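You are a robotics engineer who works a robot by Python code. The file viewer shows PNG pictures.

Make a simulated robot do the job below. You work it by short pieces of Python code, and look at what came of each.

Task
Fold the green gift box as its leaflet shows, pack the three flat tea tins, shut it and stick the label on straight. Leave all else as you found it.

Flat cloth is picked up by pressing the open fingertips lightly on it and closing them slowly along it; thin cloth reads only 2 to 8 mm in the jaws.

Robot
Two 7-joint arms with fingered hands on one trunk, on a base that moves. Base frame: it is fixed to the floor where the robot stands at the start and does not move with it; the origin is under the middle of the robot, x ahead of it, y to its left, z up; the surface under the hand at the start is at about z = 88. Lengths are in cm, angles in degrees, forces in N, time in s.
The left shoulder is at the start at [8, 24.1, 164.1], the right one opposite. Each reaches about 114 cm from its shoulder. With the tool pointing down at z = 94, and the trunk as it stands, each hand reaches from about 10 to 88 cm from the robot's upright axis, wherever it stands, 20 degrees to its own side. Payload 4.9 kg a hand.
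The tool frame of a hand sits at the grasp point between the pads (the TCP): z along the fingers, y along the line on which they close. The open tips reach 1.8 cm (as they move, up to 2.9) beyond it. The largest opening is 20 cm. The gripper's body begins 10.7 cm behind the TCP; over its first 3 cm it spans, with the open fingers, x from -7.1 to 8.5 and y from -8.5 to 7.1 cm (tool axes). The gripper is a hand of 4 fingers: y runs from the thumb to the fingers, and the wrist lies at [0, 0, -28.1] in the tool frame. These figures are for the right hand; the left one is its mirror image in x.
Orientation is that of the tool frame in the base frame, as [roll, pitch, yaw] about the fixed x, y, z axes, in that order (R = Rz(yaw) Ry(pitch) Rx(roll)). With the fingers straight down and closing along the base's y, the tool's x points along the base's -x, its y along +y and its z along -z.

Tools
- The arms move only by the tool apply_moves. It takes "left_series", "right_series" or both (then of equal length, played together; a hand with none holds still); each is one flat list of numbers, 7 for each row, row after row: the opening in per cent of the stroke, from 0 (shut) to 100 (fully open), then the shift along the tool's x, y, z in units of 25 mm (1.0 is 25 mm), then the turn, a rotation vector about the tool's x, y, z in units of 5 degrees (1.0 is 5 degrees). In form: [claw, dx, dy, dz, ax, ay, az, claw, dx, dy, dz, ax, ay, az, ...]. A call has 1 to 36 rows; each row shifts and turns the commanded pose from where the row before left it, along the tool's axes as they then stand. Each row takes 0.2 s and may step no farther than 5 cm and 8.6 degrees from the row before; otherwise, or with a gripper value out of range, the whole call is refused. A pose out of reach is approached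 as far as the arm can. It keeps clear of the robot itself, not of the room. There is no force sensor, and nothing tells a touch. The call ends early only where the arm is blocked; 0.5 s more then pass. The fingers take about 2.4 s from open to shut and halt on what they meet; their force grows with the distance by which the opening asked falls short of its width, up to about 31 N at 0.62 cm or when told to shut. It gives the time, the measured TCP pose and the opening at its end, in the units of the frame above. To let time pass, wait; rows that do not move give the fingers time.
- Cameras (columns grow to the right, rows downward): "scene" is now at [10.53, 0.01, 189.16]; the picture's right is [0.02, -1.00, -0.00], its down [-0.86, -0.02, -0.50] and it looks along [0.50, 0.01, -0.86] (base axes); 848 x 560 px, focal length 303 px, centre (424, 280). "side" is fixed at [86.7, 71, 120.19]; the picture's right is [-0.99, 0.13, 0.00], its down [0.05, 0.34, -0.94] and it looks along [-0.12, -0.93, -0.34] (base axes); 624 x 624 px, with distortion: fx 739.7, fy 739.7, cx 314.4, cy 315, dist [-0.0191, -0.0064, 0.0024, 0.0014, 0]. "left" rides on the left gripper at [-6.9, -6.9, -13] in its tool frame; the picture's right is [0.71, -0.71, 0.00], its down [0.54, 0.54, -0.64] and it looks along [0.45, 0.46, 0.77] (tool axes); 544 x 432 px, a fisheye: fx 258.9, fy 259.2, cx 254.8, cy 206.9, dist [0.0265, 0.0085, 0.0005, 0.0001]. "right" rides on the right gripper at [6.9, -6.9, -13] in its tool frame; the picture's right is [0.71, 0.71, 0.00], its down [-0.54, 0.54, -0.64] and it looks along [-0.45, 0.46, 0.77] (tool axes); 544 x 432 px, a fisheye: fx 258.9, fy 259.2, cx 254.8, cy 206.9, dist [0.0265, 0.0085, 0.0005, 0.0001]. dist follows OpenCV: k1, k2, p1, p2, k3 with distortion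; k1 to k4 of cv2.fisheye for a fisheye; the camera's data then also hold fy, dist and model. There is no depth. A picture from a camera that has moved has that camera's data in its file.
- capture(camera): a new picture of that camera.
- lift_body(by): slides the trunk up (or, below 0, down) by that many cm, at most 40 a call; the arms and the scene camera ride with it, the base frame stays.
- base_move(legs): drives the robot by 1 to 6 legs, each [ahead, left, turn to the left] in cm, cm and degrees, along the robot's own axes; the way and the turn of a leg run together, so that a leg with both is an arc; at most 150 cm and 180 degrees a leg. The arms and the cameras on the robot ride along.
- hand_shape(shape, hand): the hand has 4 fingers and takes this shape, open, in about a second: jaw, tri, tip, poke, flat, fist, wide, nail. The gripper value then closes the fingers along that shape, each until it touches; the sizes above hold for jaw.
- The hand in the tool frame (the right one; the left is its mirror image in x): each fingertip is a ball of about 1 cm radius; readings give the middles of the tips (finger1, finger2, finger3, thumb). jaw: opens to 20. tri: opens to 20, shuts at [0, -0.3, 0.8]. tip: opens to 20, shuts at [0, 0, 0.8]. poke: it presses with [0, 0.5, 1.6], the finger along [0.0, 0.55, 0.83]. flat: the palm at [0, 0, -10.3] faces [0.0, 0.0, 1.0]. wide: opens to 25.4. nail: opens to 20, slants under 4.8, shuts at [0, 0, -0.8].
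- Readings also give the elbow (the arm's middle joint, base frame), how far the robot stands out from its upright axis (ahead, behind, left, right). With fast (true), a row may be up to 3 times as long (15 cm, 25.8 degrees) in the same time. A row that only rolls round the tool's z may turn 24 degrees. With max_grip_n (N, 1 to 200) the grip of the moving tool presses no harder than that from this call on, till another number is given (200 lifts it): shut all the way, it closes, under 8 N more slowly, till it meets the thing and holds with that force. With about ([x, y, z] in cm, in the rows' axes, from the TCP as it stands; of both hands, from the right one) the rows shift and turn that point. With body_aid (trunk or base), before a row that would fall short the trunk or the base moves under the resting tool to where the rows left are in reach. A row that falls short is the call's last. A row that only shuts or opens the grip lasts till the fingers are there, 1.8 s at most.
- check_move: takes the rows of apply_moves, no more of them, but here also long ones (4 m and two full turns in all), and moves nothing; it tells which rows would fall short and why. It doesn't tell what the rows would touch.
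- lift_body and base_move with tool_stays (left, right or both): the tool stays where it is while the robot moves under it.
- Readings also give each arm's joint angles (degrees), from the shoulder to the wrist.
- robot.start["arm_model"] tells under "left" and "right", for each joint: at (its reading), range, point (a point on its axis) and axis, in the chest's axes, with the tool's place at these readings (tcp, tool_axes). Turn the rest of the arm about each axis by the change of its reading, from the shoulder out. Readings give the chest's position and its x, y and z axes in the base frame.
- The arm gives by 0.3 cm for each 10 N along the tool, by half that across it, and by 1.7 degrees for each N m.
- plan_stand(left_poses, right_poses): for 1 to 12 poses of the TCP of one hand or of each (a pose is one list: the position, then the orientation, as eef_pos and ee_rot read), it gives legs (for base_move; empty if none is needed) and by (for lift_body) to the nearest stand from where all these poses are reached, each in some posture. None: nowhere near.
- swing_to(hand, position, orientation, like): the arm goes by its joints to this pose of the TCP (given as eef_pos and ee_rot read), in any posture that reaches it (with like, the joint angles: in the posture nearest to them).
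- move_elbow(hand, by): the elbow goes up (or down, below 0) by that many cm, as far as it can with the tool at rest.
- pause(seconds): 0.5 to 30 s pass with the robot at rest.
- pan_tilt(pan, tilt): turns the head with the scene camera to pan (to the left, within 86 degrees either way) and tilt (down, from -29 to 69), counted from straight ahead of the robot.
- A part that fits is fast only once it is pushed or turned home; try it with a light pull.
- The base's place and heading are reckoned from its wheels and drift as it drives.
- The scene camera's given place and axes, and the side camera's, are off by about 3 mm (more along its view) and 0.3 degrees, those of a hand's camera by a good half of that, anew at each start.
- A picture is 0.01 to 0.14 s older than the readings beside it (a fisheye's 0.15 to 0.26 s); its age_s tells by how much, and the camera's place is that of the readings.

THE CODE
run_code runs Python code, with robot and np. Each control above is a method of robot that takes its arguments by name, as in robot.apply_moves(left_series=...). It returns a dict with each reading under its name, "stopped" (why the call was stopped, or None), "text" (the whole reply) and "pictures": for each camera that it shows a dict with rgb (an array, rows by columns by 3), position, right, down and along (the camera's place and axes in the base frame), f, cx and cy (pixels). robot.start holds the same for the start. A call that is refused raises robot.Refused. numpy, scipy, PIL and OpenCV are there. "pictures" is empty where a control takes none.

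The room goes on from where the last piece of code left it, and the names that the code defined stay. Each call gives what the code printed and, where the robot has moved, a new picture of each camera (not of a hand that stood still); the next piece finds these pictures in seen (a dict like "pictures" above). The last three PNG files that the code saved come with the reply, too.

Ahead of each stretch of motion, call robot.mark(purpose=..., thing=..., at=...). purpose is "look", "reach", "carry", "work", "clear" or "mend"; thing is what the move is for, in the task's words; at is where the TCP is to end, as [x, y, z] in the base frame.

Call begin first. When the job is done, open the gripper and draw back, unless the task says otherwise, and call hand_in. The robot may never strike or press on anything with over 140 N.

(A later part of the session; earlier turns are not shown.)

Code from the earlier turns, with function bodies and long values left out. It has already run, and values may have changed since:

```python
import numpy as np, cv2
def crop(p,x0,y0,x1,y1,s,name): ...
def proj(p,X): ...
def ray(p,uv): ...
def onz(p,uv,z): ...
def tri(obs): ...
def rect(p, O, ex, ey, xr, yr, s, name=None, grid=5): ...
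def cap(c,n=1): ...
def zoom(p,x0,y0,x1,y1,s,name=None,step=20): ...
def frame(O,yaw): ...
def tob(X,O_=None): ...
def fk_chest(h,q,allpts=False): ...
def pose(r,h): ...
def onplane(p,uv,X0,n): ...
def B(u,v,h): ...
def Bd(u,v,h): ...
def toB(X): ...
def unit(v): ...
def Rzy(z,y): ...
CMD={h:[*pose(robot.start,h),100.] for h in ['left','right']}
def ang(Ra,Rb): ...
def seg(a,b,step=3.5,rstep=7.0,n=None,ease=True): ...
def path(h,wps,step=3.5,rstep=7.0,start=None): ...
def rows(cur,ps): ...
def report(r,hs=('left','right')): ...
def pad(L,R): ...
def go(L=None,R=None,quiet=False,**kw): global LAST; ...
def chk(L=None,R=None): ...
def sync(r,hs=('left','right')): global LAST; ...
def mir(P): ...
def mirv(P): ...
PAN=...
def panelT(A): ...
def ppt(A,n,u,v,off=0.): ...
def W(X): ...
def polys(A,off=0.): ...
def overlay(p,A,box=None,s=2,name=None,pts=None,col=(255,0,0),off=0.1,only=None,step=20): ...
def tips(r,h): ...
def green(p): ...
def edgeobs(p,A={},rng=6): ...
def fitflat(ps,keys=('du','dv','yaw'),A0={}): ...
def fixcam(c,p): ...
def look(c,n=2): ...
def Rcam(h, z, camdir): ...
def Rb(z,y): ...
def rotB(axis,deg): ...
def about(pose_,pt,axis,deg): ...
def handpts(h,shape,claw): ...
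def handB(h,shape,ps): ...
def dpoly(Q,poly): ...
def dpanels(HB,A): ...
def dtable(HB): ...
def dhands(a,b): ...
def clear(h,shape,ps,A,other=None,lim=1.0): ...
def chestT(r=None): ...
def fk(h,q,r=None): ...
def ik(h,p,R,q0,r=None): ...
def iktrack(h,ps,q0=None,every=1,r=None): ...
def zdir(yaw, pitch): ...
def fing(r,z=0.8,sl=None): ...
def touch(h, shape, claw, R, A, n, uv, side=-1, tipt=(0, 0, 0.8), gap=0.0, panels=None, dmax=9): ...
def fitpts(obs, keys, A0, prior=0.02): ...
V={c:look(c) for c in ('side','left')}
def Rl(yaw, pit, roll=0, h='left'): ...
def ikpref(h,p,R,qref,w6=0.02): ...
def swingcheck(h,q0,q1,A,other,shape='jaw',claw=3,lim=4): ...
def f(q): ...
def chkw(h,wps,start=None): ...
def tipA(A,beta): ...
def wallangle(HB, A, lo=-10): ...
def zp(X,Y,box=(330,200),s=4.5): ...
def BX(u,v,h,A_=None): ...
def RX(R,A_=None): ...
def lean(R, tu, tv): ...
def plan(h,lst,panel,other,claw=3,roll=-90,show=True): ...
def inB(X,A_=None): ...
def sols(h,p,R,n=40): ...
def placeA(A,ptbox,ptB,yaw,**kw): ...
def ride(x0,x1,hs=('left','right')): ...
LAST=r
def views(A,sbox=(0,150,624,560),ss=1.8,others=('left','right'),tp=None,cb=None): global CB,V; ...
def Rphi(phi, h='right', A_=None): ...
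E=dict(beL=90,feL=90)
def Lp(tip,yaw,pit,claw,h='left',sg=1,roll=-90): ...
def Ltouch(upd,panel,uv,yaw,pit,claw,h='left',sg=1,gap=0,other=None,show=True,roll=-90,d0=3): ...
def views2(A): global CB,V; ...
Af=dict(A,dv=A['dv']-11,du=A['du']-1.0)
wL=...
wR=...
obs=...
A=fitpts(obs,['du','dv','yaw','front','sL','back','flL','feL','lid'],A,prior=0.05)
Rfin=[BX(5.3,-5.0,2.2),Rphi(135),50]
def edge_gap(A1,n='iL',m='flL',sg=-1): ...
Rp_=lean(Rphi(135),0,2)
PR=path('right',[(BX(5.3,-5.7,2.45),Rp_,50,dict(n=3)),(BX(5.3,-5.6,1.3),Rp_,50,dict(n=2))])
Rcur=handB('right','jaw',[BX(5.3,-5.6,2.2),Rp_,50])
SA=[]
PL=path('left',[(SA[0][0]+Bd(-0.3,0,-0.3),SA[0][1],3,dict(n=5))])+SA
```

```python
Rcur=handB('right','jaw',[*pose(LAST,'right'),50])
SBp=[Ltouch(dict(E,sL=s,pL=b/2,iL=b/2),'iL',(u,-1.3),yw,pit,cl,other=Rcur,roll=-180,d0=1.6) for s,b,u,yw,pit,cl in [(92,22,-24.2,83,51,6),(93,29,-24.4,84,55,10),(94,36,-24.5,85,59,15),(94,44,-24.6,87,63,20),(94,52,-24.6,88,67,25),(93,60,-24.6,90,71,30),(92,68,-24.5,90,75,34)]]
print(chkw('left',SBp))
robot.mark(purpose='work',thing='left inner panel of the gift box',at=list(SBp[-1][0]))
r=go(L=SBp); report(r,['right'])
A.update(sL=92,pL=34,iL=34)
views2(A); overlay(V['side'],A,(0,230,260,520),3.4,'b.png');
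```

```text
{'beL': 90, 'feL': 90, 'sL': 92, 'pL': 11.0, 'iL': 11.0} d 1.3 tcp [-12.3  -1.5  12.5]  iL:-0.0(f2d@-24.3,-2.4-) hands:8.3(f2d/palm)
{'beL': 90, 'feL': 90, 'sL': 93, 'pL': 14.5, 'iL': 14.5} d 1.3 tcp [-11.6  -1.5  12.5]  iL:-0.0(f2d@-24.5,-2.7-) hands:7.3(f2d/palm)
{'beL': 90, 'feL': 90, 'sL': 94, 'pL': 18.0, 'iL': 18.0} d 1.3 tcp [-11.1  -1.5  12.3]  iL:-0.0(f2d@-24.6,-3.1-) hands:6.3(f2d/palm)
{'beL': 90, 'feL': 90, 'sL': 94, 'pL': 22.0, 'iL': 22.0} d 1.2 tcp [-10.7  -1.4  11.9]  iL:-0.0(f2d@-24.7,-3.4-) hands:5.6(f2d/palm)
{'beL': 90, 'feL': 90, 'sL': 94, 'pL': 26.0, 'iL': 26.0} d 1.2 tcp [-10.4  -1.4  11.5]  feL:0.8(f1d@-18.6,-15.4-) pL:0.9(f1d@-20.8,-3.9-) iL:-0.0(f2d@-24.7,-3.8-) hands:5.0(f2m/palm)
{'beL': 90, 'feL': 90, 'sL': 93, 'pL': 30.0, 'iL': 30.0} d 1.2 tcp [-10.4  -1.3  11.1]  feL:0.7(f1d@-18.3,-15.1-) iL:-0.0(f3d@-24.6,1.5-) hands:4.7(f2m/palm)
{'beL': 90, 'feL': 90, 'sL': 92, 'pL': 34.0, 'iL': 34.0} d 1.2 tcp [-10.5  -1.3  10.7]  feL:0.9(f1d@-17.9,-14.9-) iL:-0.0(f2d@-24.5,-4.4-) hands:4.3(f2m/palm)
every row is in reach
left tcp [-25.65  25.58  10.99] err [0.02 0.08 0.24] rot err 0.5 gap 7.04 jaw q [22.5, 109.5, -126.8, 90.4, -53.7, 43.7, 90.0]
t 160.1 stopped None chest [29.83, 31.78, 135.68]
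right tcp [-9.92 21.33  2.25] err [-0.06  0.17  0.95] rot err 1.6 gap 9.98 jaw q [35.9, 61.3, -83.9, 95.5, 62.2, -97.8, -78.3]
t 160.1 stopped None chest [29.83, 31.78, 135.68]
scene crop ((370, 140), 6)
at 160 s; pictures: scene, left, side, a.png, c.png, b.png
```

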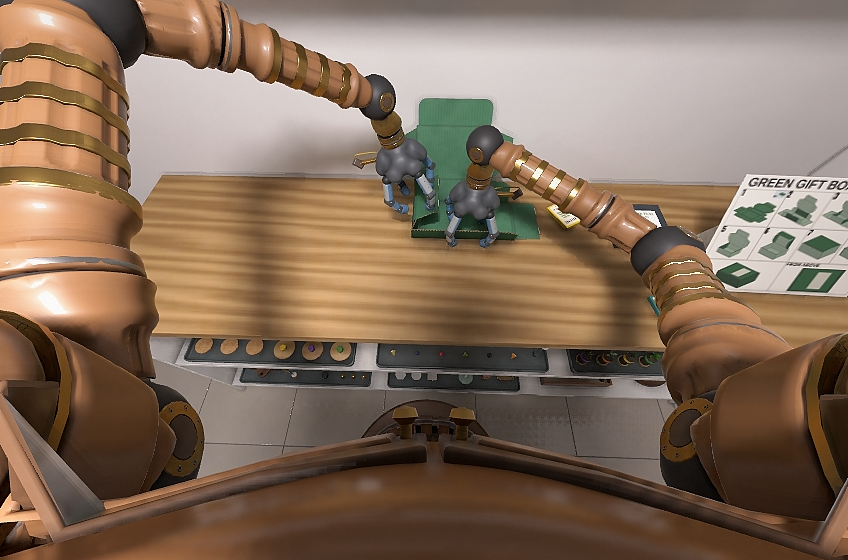

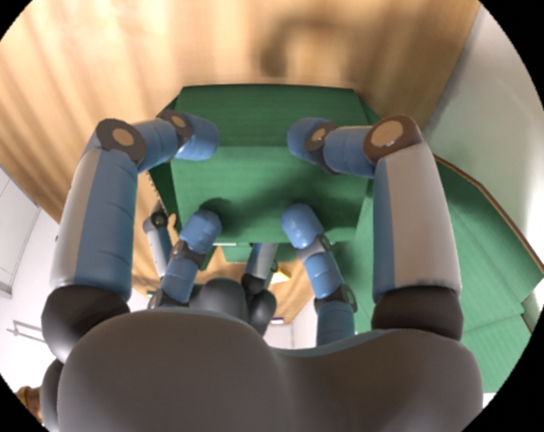

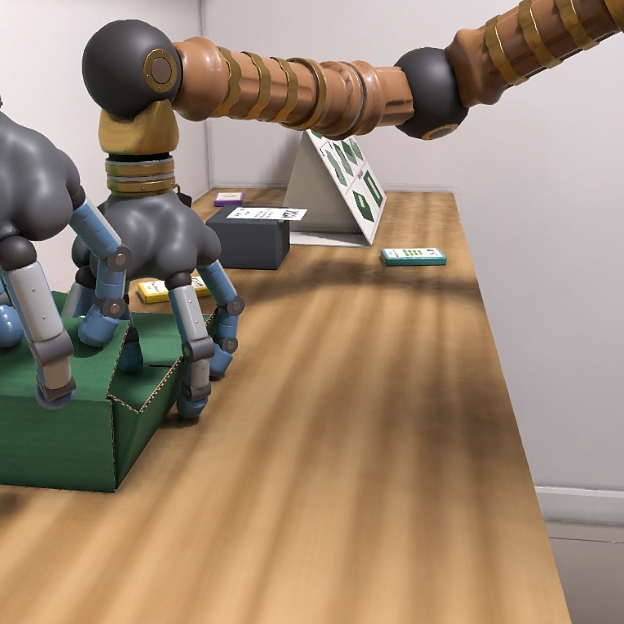

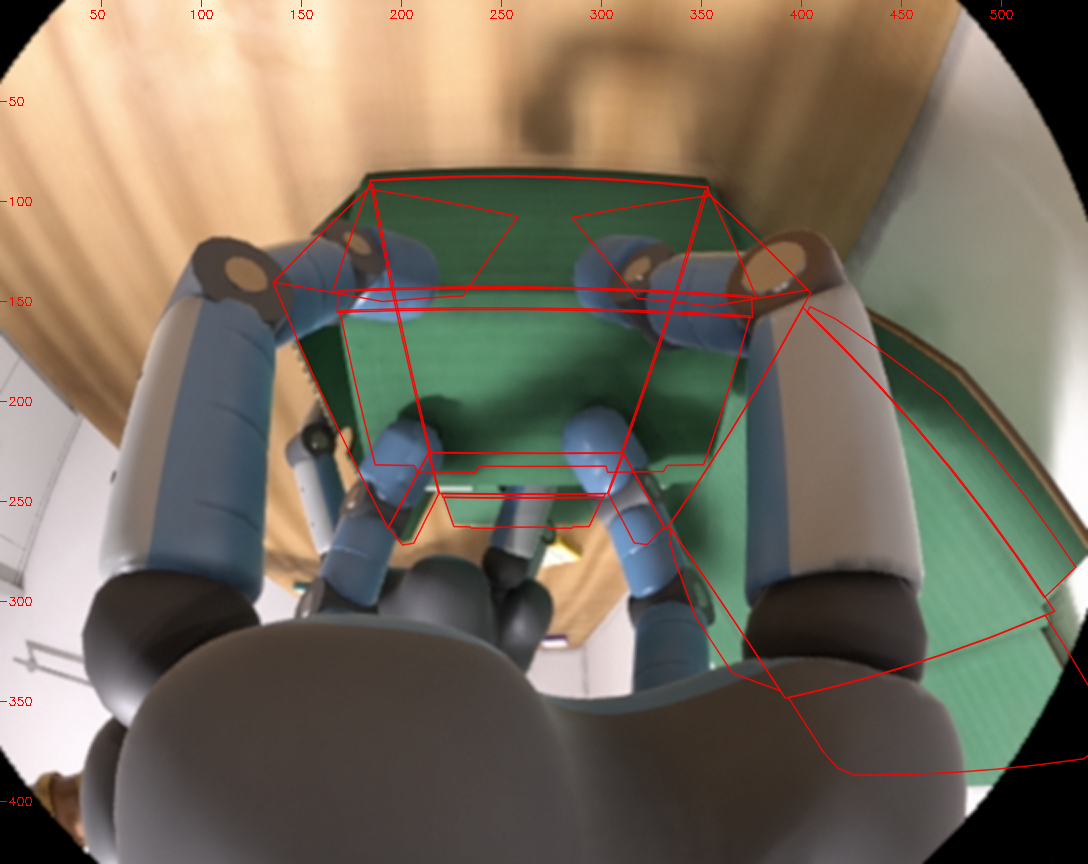

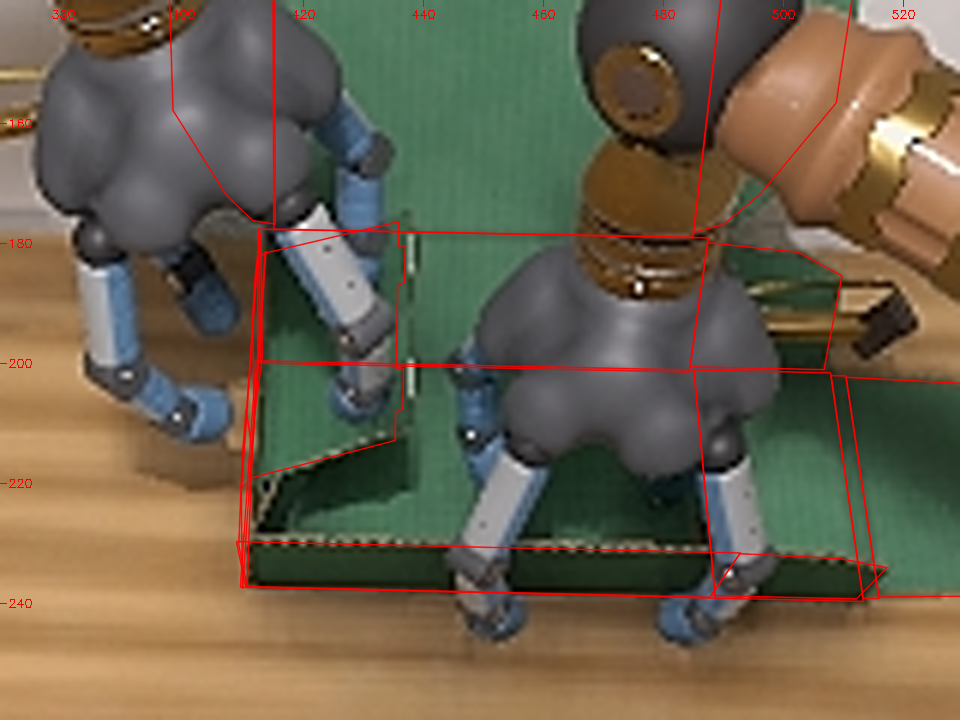

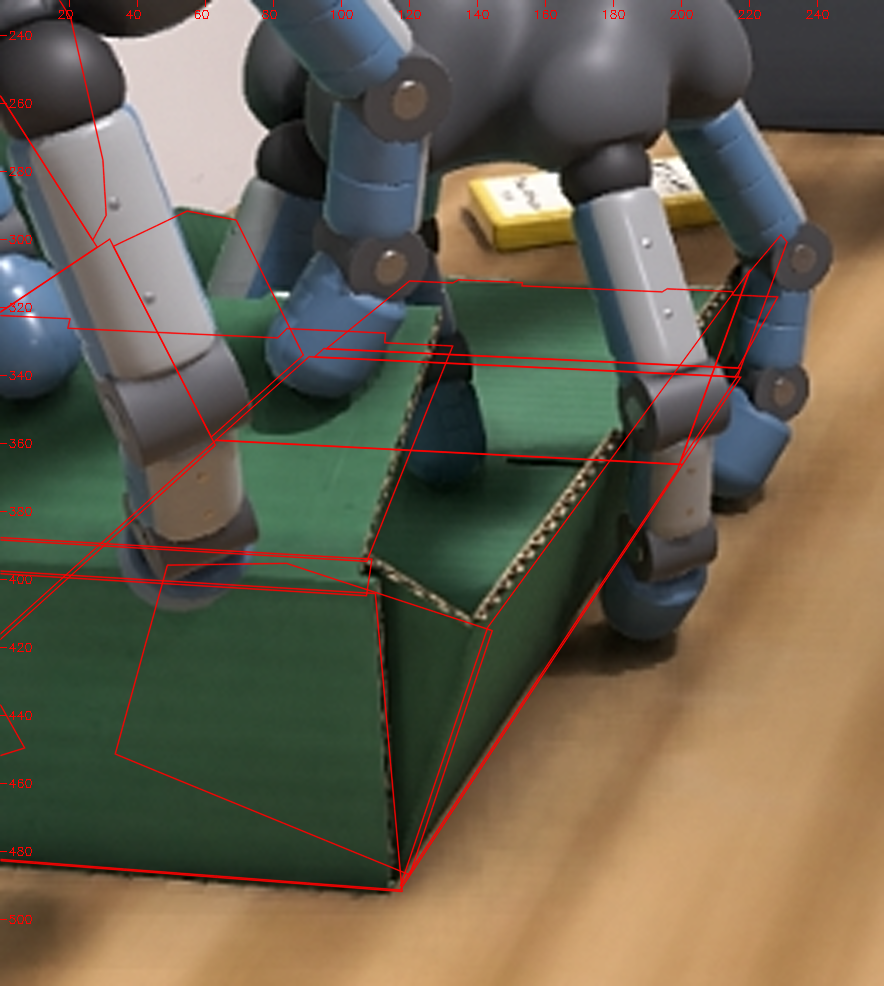

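```python
obs=[(V['left'],'flL',(-17.2,21.6),np.array([478,183.])),(V['left'],'lid',(-10.8,30.05),np.array([523,311.])),(V['left'],'flL',(-14,17.2),np.array([450,163.])),(V['left'],'base',(-11.85,-7.7),np.array([183,87.])),(V['left'],'base',(-11.85,7.7),np.array([353,89.])),(V['left'],'iL',(-27.1,0),np.array([262,242.5])),(V['left'],'sL',(-19.2,0),np.array([257,146.])),
(V['side'],'base',(-11.85,-7.7),np.array([114,491.5])),(V['side'],'sL',(-19.2,-7.7),np.array([110.5,400.])),(V['side'],'iL',(-27.1,-7.1),np.array([129,320.])),(V['side'],'front',(-11.6,-14.9),np.array([139,412.])),
(V['scene'],'iL',(-27.1,-7.1),zp(410,430,*CB)),(V['scene'],'iL',(-27.1,7.1),zp(410,211,*CB)),(V['scene'],'base',(-11.85,-7.7),zp(248,587,*CB)),(V['scene'],'feR',(18.8,-13.2),zp(880,565,*CB))]
A=fitpts(obs,['du','dv','front','sL','pL','flL','lid'],A,prior=0.03); print(A)
print('L elbow',toB(np.array(LAST['left_elbow'])).round(0))
Aw=dict(A,dv=37.2,back=89,lid=0,sL=91)
for pit,tcp,cl in ((75,(-10.5,-1.3,10.7),34),(85,(-10.4,-1.3,10),40),(90,(-10.4,-1.3,9),42),(90,(-10.4,-1.3,6),42),(90,(-11.1,-1.3,3.4),42),(90,(-11.5,-1.3,3.4),13)):
    ps=[BX(*tcp,Aw),RX(Rl(90,pit,-180),Aw),cl]; HB=handB('left','jaw',ps); s=''
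    for g in (0,10,20,30,40,50):
        d,k,Q=dpanels(HB,dict(Aw,flL=g))['flL']; s+=' %d:%.1f(%s%s)'%(g,d,k,'+' if Q[2]>0 else '-')
    print(pit,tcp,cl,s)
```

```text
resid [  6.   -1.5   1.7  -3.3 -27.4 -11.1   1.1   2.   -0.3   3.3   8.4  -0.1
  16.7   2.    3.6   0.7   2.    1.6   3.4   0.5  -0.    0.2  -2.1  -0.5
  -1.5  -0.6  -1.3   0.2   1.1  -0.3]
{'du': -15.14, 'dv': 26.74, 'yaw': -0.13, 'front': 72.2, 'back': 68.82, 'lid': -4.72, 'beL': 90, 'feL': 90, 'sL': 96.2, 'pL': 22.92, 'tuck': 0, 'flR': -4.29, 'iL': 34, 'flL': 33.12}
L elbow [-59.   1.  60.]
75 (-10.5, -1.3, 10.7) 34  0:2.7(thp+) 10:1.6(thp+) 20:0.6(thp+) 30:-0.3(thp+) 40:-0.3(thm-) 50:0.2(palm+)
85 (-10.4, -1.3, 10) 40  0:2.5(thp+) 10:1.5(thp+) 20:0.4(thp+) 30:-0.7(thp+) 40:-1.0(thp-) 50:-0.7(thp-)
90 (-10.4, -1.3, 9) 42  0:2.4(thp+) 10:1.5(thp+) 20:0.4(thp+) 30:-0.6(thp+) 40:-1.3(thp-) 50:-1.3(thp-)
90 (-10.4, -1.3, 6) 42  0:2.4(thp+) 10:1.7(thp+) 20:0.9(thp+) 30:0.0(thp+) 40:-0.8(thp+) 50:-1.3(thp-)
90 (-11.1, -1.3, 3.4) 42  0:2.5(palm+) 10:2.2(palm+) 20:1.4(thp+) 30:0.5(thp+) 40:-0.4(thp+) 50:-1.1(palm+)
90 (-11.5, -1.3, 3.4) 13  0:2.5(palm+) 10:2.1(palm+) 20:1.6(palm+) 30:0.8(thp+) 40:-0.3(thp+) 50:-1.2(palm+)
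at 160 s; pictures: none, as the robot has not moved
```

```python
A['flL']=30
pR=toB(CMD['right'][0]); pL=toB(CMD['left'][0])
PR=path('right',[(B(pR[0],pR[1],1.75),None,50,dict(n=1)),(B(pR[0]-0.1,pR[1]+11.1,1.75),None,50,dict(n=9))])
PL=path('left',[(None,None,34,dict(n=1)),(B(pL[0]-0.35,pL[1]+10.3,pL[2]-0.3),RX(Rl(90,79,-180)),37,dict(n=9))])
print(chkw('left',PL),chkw('right',PR))
robot.mark(purpose='carry',thing='gift box, to prop its lid against the wall',at=list(PR[-1][0]))
r=go(L=PL,R=PR); print('L elbow',toB(np.array(LAST['left_elbow'])).round(0))
A.update(dv=37.1,du=A['du']-0.1,back=88,lid=1,front=77,sL=92,pL=35,iL=38)
views2(A)
```

```text
every row is in reach every row is in reach
left tcp [-26.06  35.69  10.74] err [-0.04 -0.1   0.29] rot err 0.1 gap 7.34 jaw q [14.7, 102.2, -125.1, 66.2, -52.5, 57.5, 80.5]
right tcp [-9.87 32.42  2.41] err [0.09 0.16 0.66] rot err 0.6 gap 10.05 jaw q [24.8, 66.2, -77.8, 71.4, 64.7, -93.6, -90.8]
t 162.7 stopped None chest [29.86, 31.66, 135.63]
L elbow [-53.   4.  55.]
scene crop ((370, 110), 6)
at 163 s; pictures: scene, right, left, side, a.png, b.png, c.png
```

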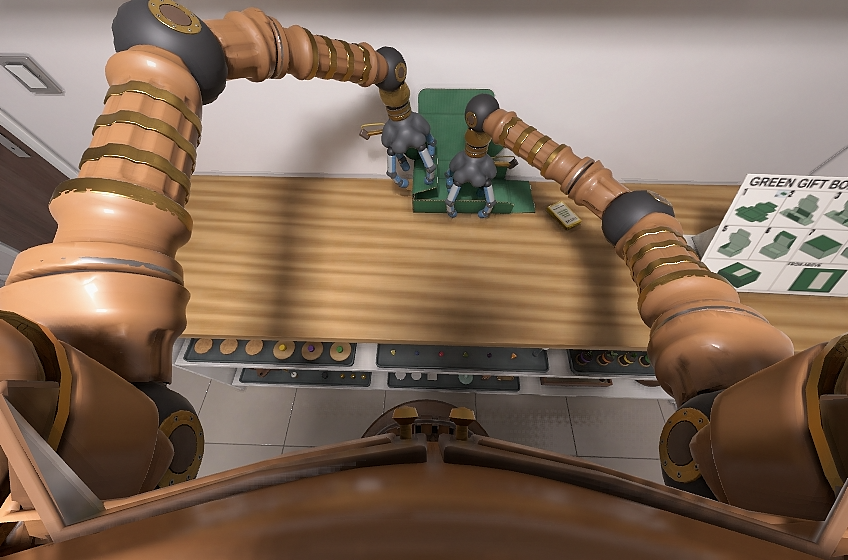

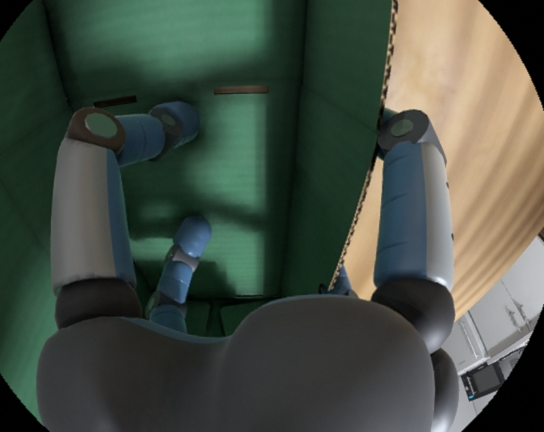

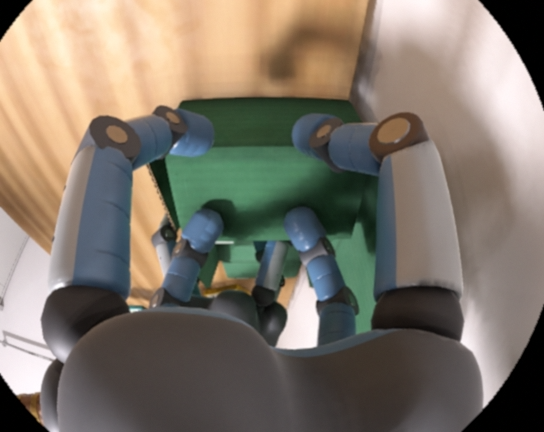

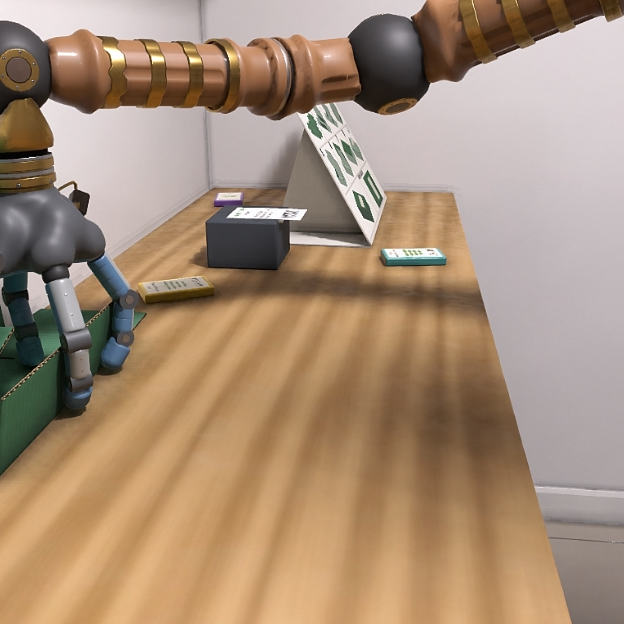

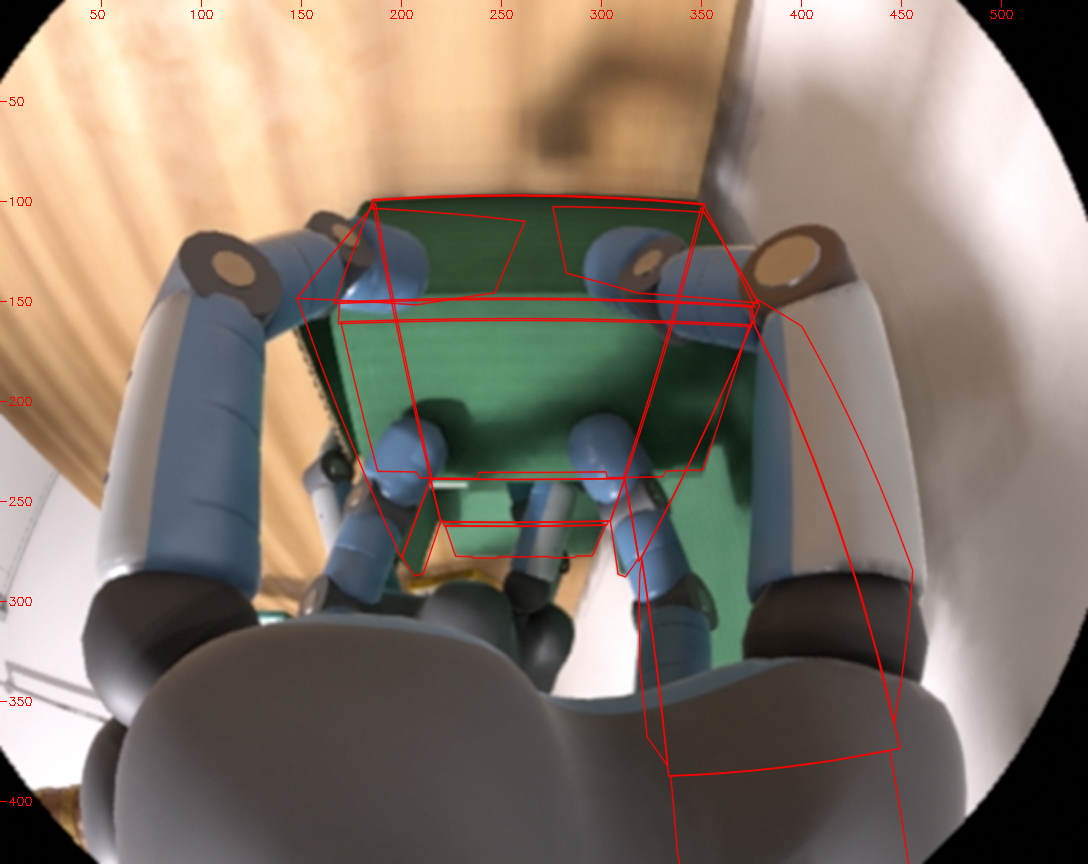

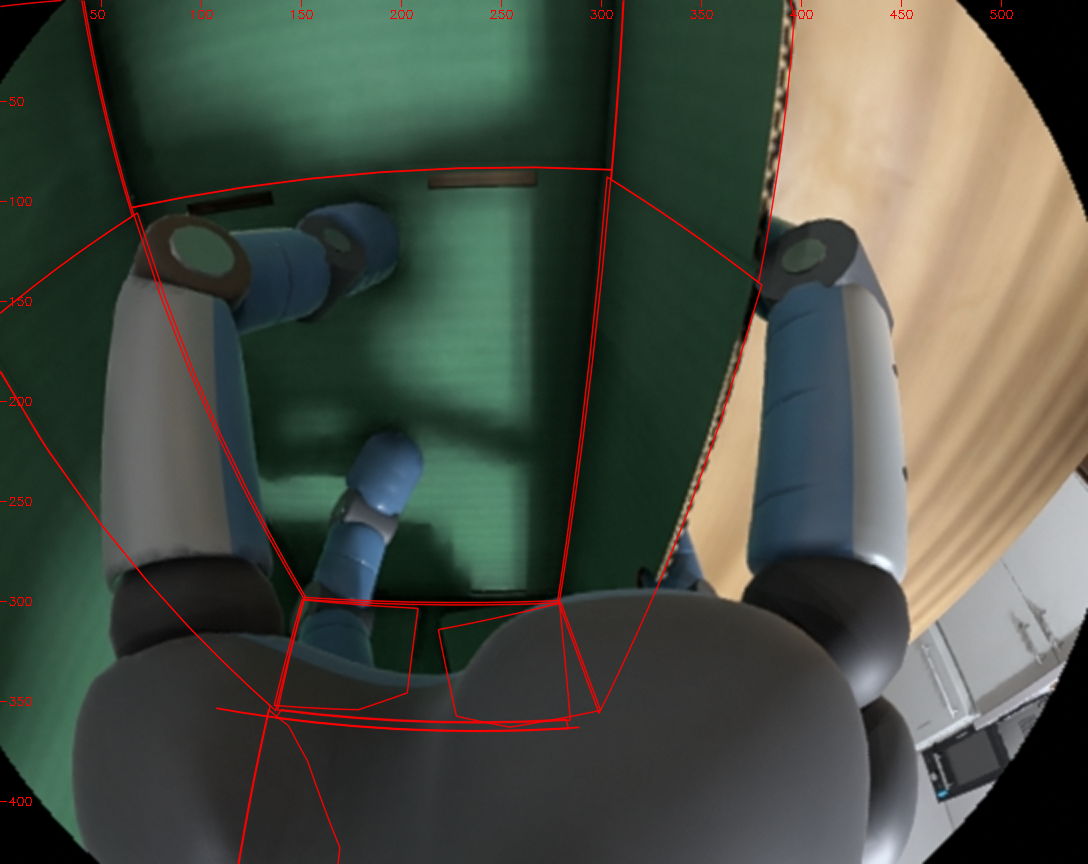

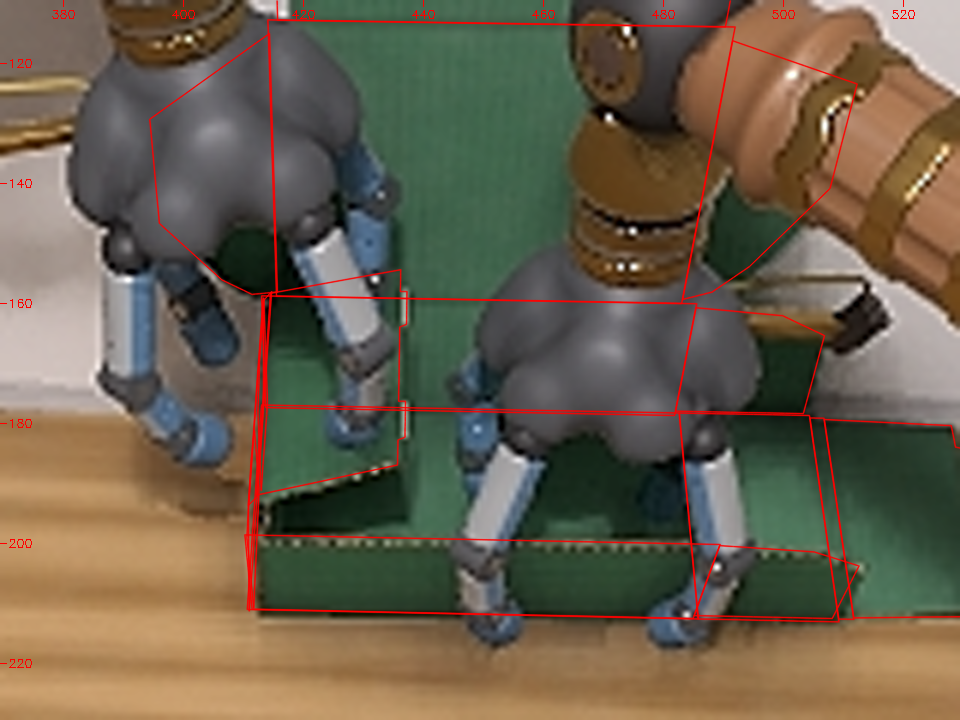

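```python
A.update(du=-15.05,dv=37.1,yaw=0.0)
print(inB(CMD['right'][0]).round(2),inB(pose(LAST,'right')[0]).round(2),inB(CMD['left'][0]).round(2))
PL=path('left',[(BX(-10.55,-1.2,9.3),RX(Rl(90,86,-180)),42,dict(n=3))])
wR=[(None,None,50,dict(n=2)),(BX(5.3,-4.8,2.45),Rphi(133),50,dict(n=1))]
for i,ph in enumerate((126,119,112,104)):
    wR.append((BX(5.3+0.05*(i+1),-8.85+6*np.sin(np.radians(ph-90))+0.11*(i+1),2.45),Rphi(ph),50,dict(n=1)))
wR.append((BX(5.5,-8.85+6*np.sin(np.radians(14))+0.5,1.5),lean(Rphi(104),1,1.5),50,dict(n=2)))
PR=path('right',wR)
robot.mark(purpose='work',thing='left inner panel of the gift box',at=list(BX(-11.4,-0.8,3.4)))
r=go(L=PL,R=PR)
A.update(dv=37.3,back=89.5,front=87,sL=91,pL=45,iL=45)
views2(A)
```

```text
[ 5.09 -4.84  1.75] [ 5.18 -4.68  2.41] [-10.97  -1.31  10.45]
left tcp [-25.63  35.88   9.62] err [-0.03 -0.02  0.32] rot err 0.4 gap 8.12 jaw q [10.2, 101.5, -126.9, 63.4, -57.6, 61.1, 85.3]
right tcp [-9.38 30.2   2.23] err [0.17 0.   0.73] rot err 0.9 gap 10.03 jaw q [27.4, 62.8, -76.1, 77.2, 61.0, -96.0, -58.4]
t 165.0 stopped None chest [29.88, 31.74, 135.88]
scene crop ((370, 110), 6)
at 165 s; pictures: scene, right, left, side, a.png, b.png, c.png
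```

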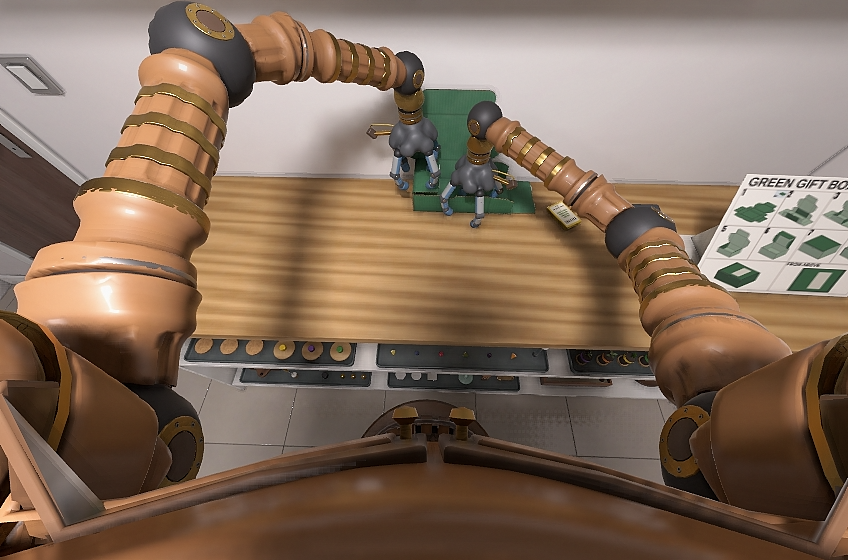

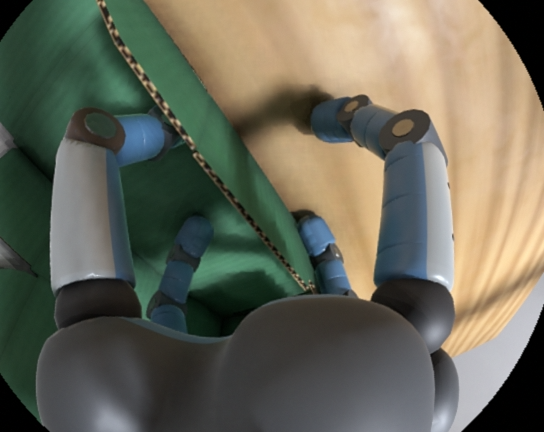

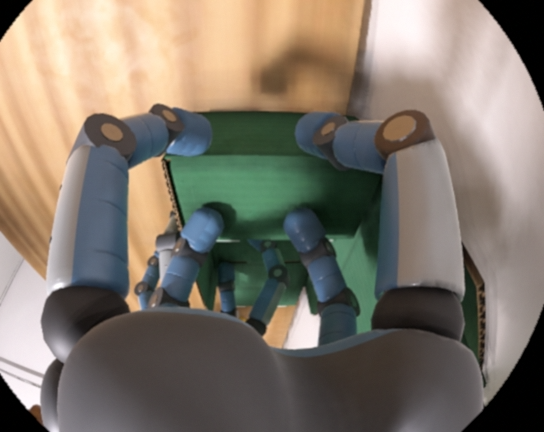

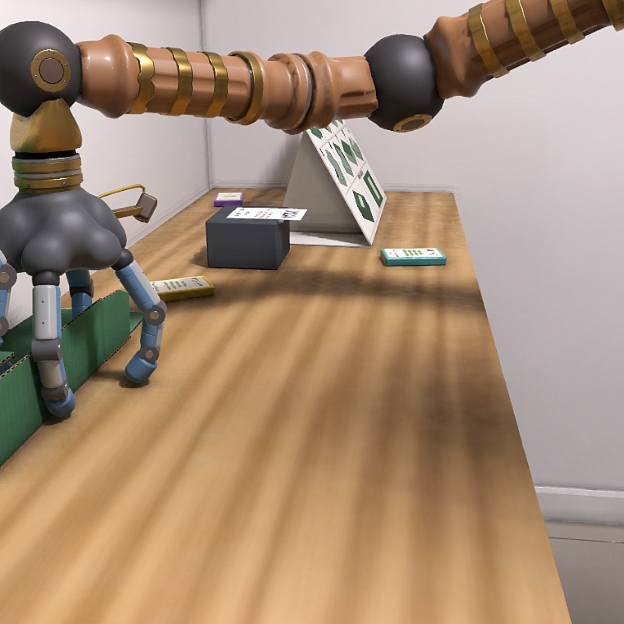

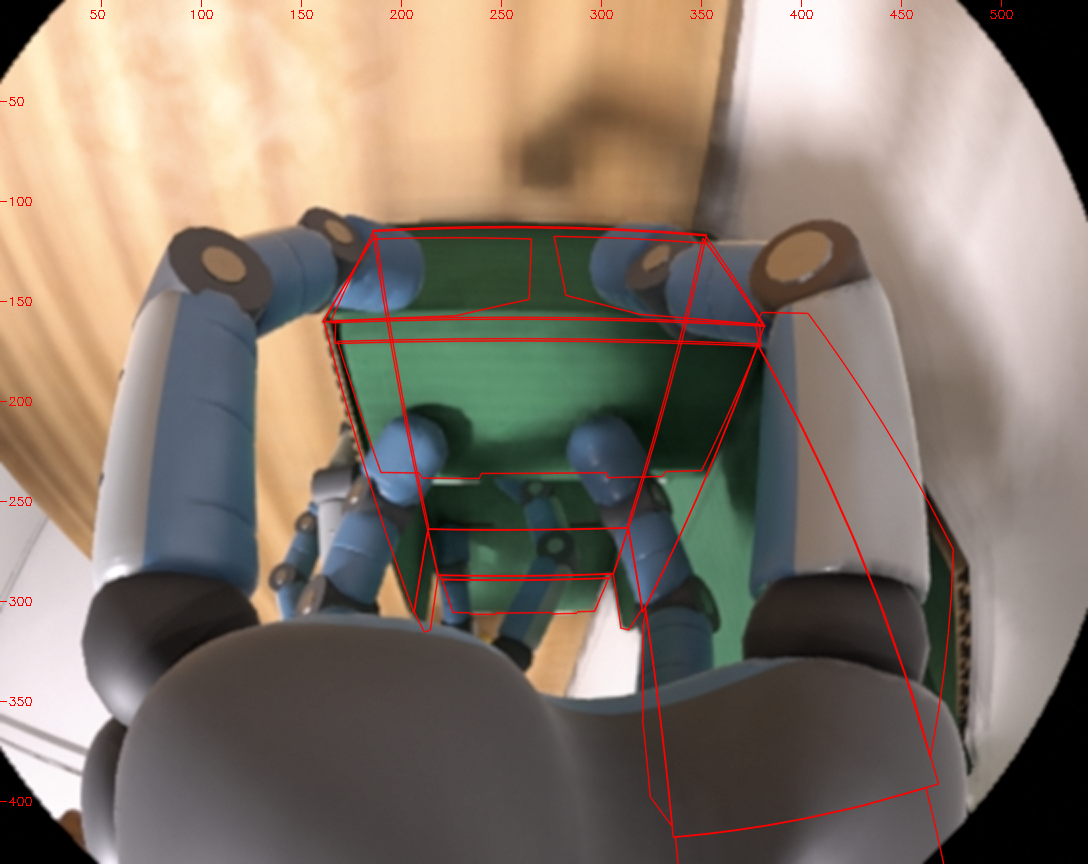

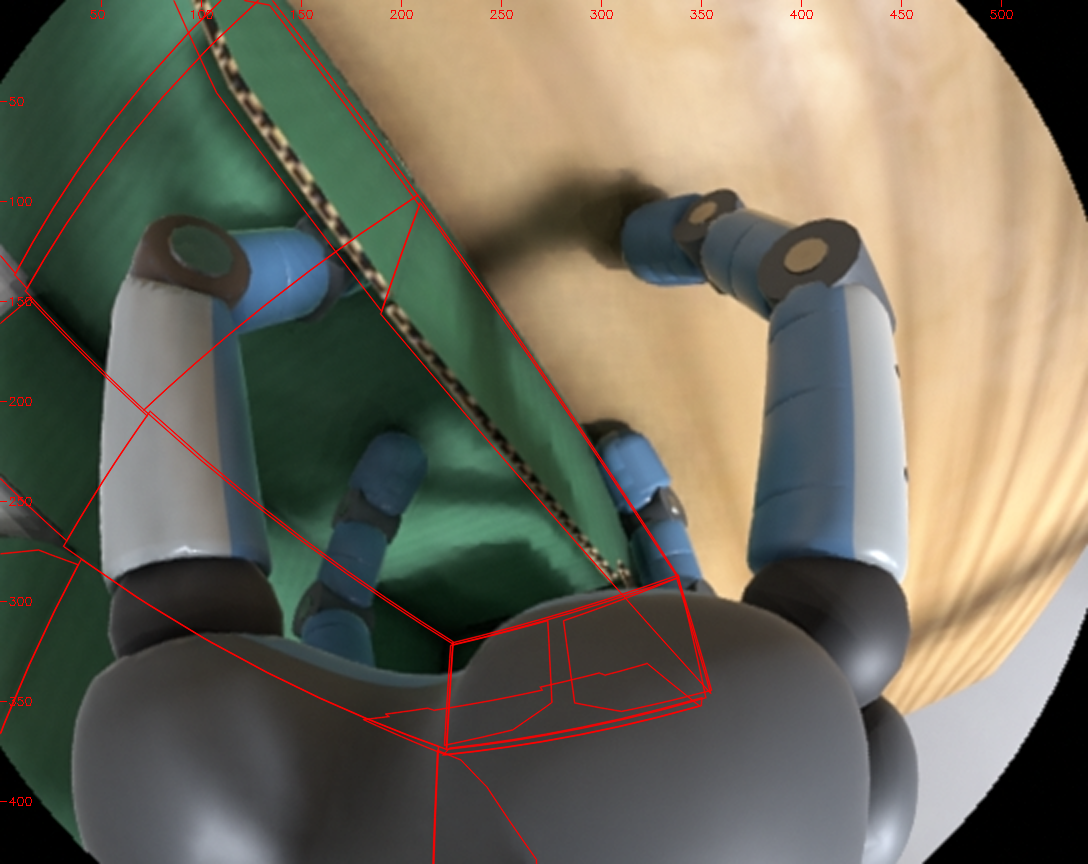

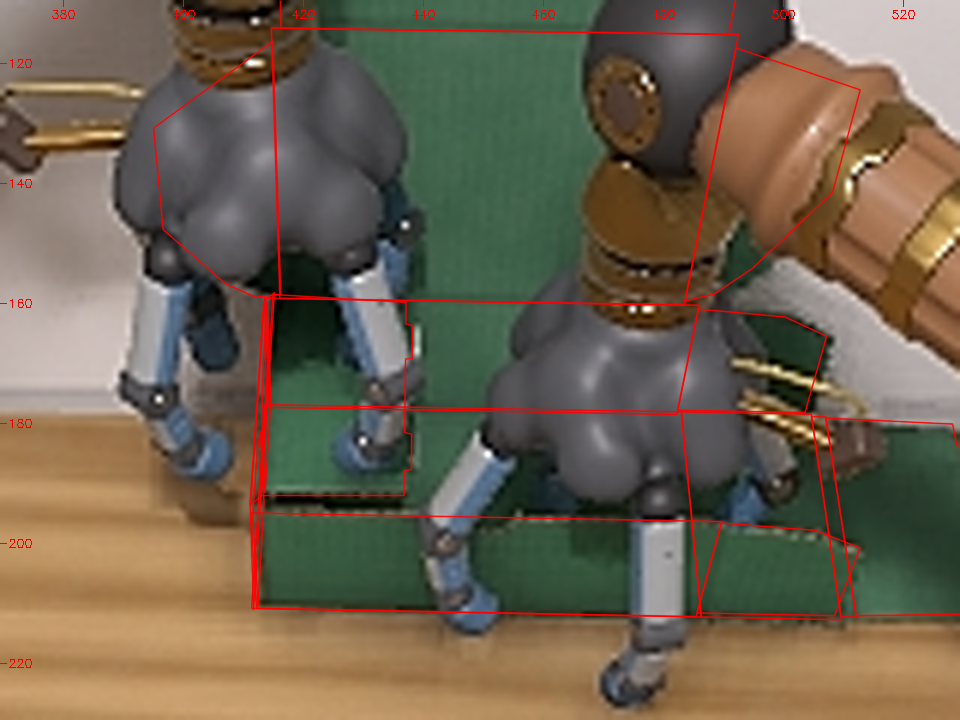

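```python
Rv=RX(Rl(90,90,-180))
SC=[[BX(u,-1.0,h),Rv,42] for u,h in [(-10.45,8.3),(-10.4,7.3),(-10.4,6.3),(-10.5,5.3),(-10.7,4.3),(-11.0,3.5)]]
Rcur=handB('right','jaw',[*pose(LAST,'right'),50])
for w in SC: print(dhands(handB('left','jaw',w),Rcur),end=' ')
print(chkw('left',SC))
r=go(L=SC); report(r,['right'])
A.update(pL=77,iL=77)
views2(A)
```

```text
(np.float64(2.753927678951669), 'f2p/f2p') (np.float64(2.459536128658331), 'f2p/f2p') (np.float64(2.189760094372943), 'f2p/f2p') (np.float64(2.0209902534066613), 'f2p/f2p') (np.float64(1.9466620095061462), 'f2p/f2p') (np.float64(2.0036605193505643), 'f2p/f2p') every row is in reach
left tcp [-25.82  36.28   3.59] err [ 0.23 -0.02  0.09] rot err 0.5 gap 8.37 jaw q [7.4, 94.9, -126.8, 57.4, -63.8, 62.6, 86.4]
t 166.8 stopped None chest [29.85, 31.54, 135.86]
right tcp [-9.35 30.34  2.28] err [0.2  0.13 0.78] rot err 1.3 gap 9.82 jaw q [27.6, 62.7, -76.2, 77.5, 60.7, -95.7, -58.4]
t 166.8 stopped None chest [29.85, 31.54, 135.86]
scene crop ((370, 110), 6)
at 167 s; pictures: scene, left, side, a.png, b.png, c.png
```

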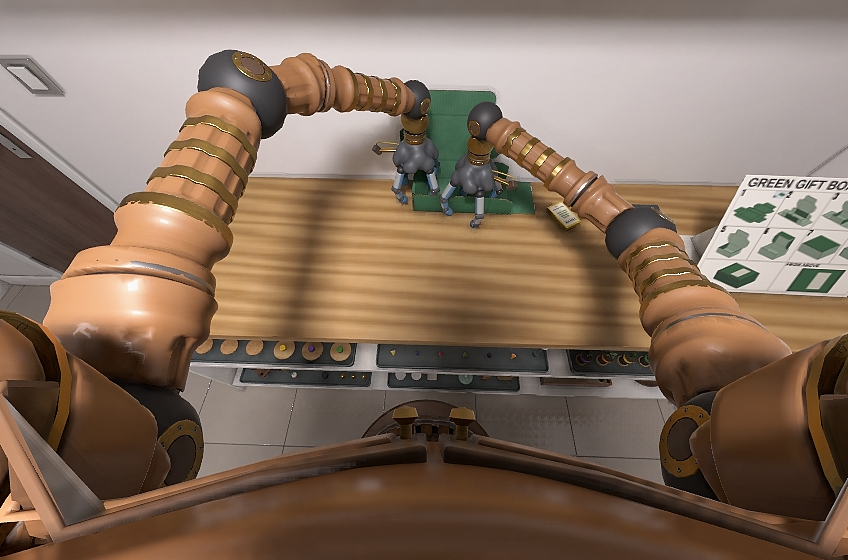

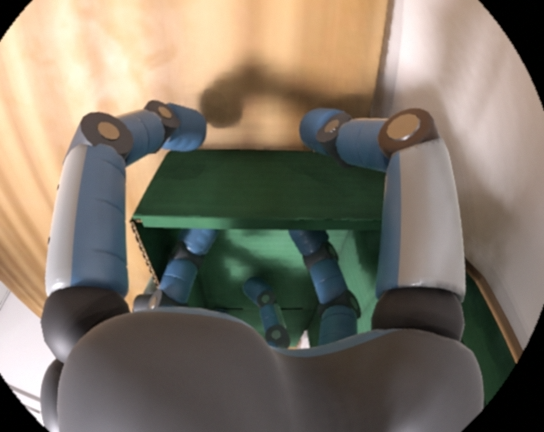

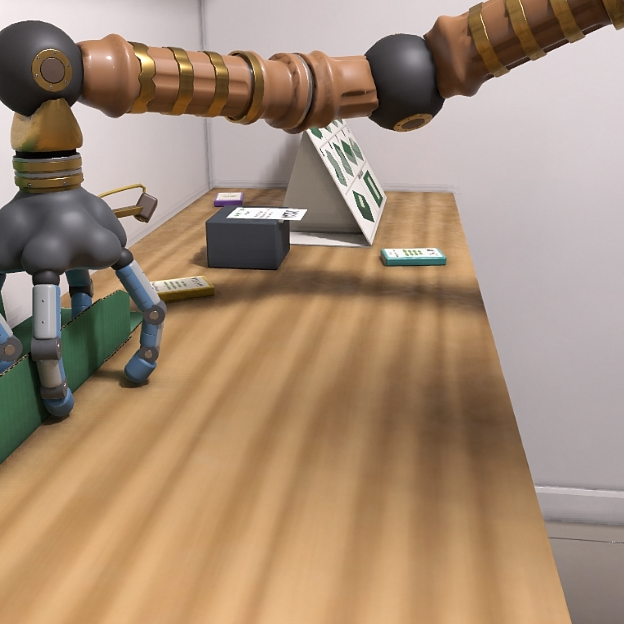

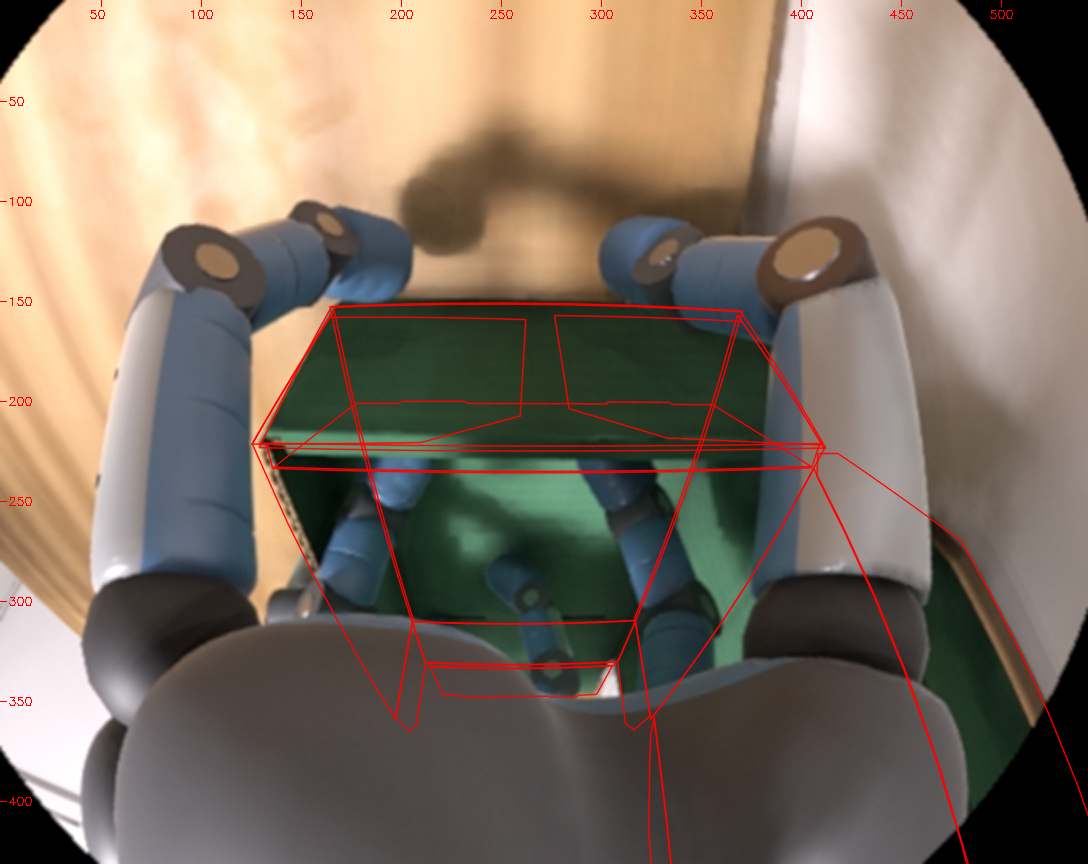

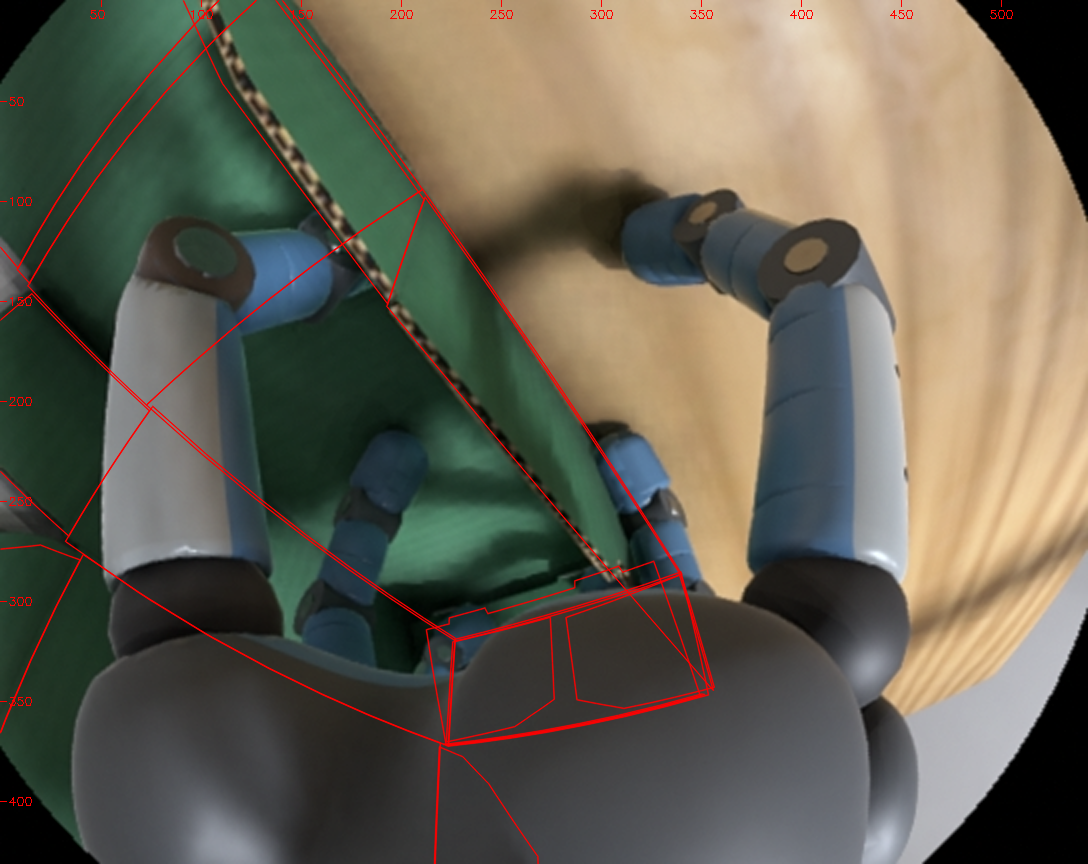

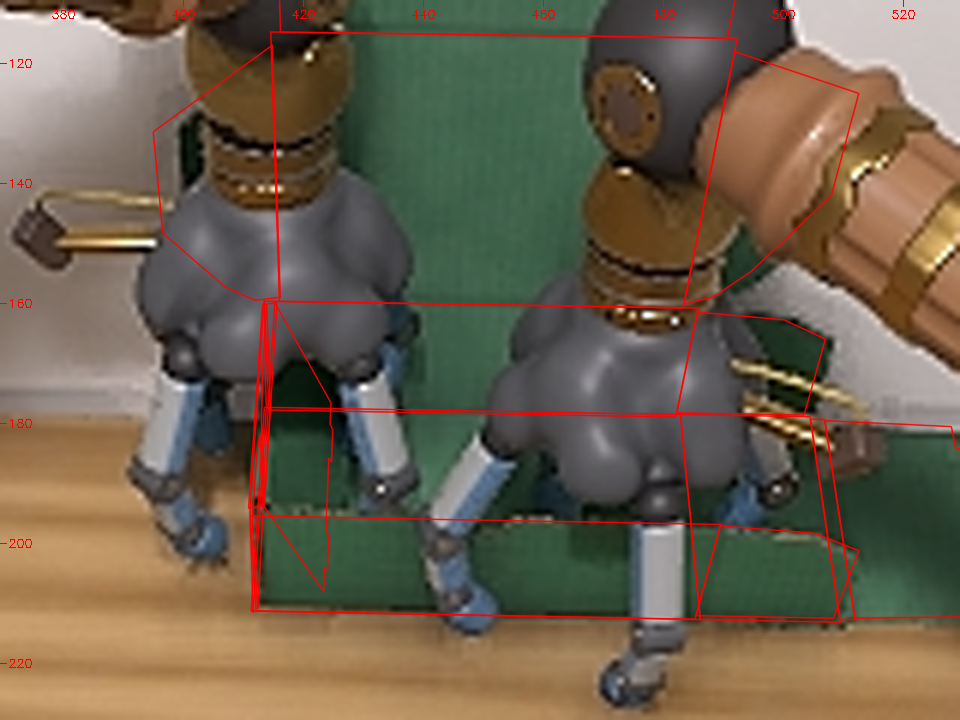

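```python
PL=path('left',[(BX(-11.6,-0.8,3.3),Rv,34,dict(n=3)),(BX(-11.65,-0.5,3.2),Rv,16,dict(n=5)),(None,None,6,dict(n=4))])
r=go(L=PL,max_grip_n=22); report(r,['right']); print(r['left_fingertips'])
A.update(pL=90,iL=90,sL=90)
views2(A); zoom(V['right'],130,230,340,350,5,'b.png');
```

```text
left tcp [-26.06  36.42   3.38] err [ 0.64 -0.38  0.18] rot err 0.6 gap 6.09 jaw q [7.5, 94.4, -126.5, 56.5, -63.6, 62.5, 85.2]
t 171.8 stopped None chest [29.8, 31.5, 135.86]
right tcp [-9.57 30.41  2.22] err [-0.02  0.21  0.72] rot err 1.5 gap 10.01 jaw q [27.5, 62.7, -76.2, 77.4, 60.8, -95.6, -58.7]
t 171.8 stopped None chest [29.8, 31.5, 135.86]
[[-2.37, -0.09, 0.04], [0.3, 2.79, 0.21], [2.76, 0.39, 0.19], [-0.01, -2.56, 0.07]]
scene crop ((370, 110), 6)
at 172 s; pictures: scene, left, side, a.png, c.png, b.png
```

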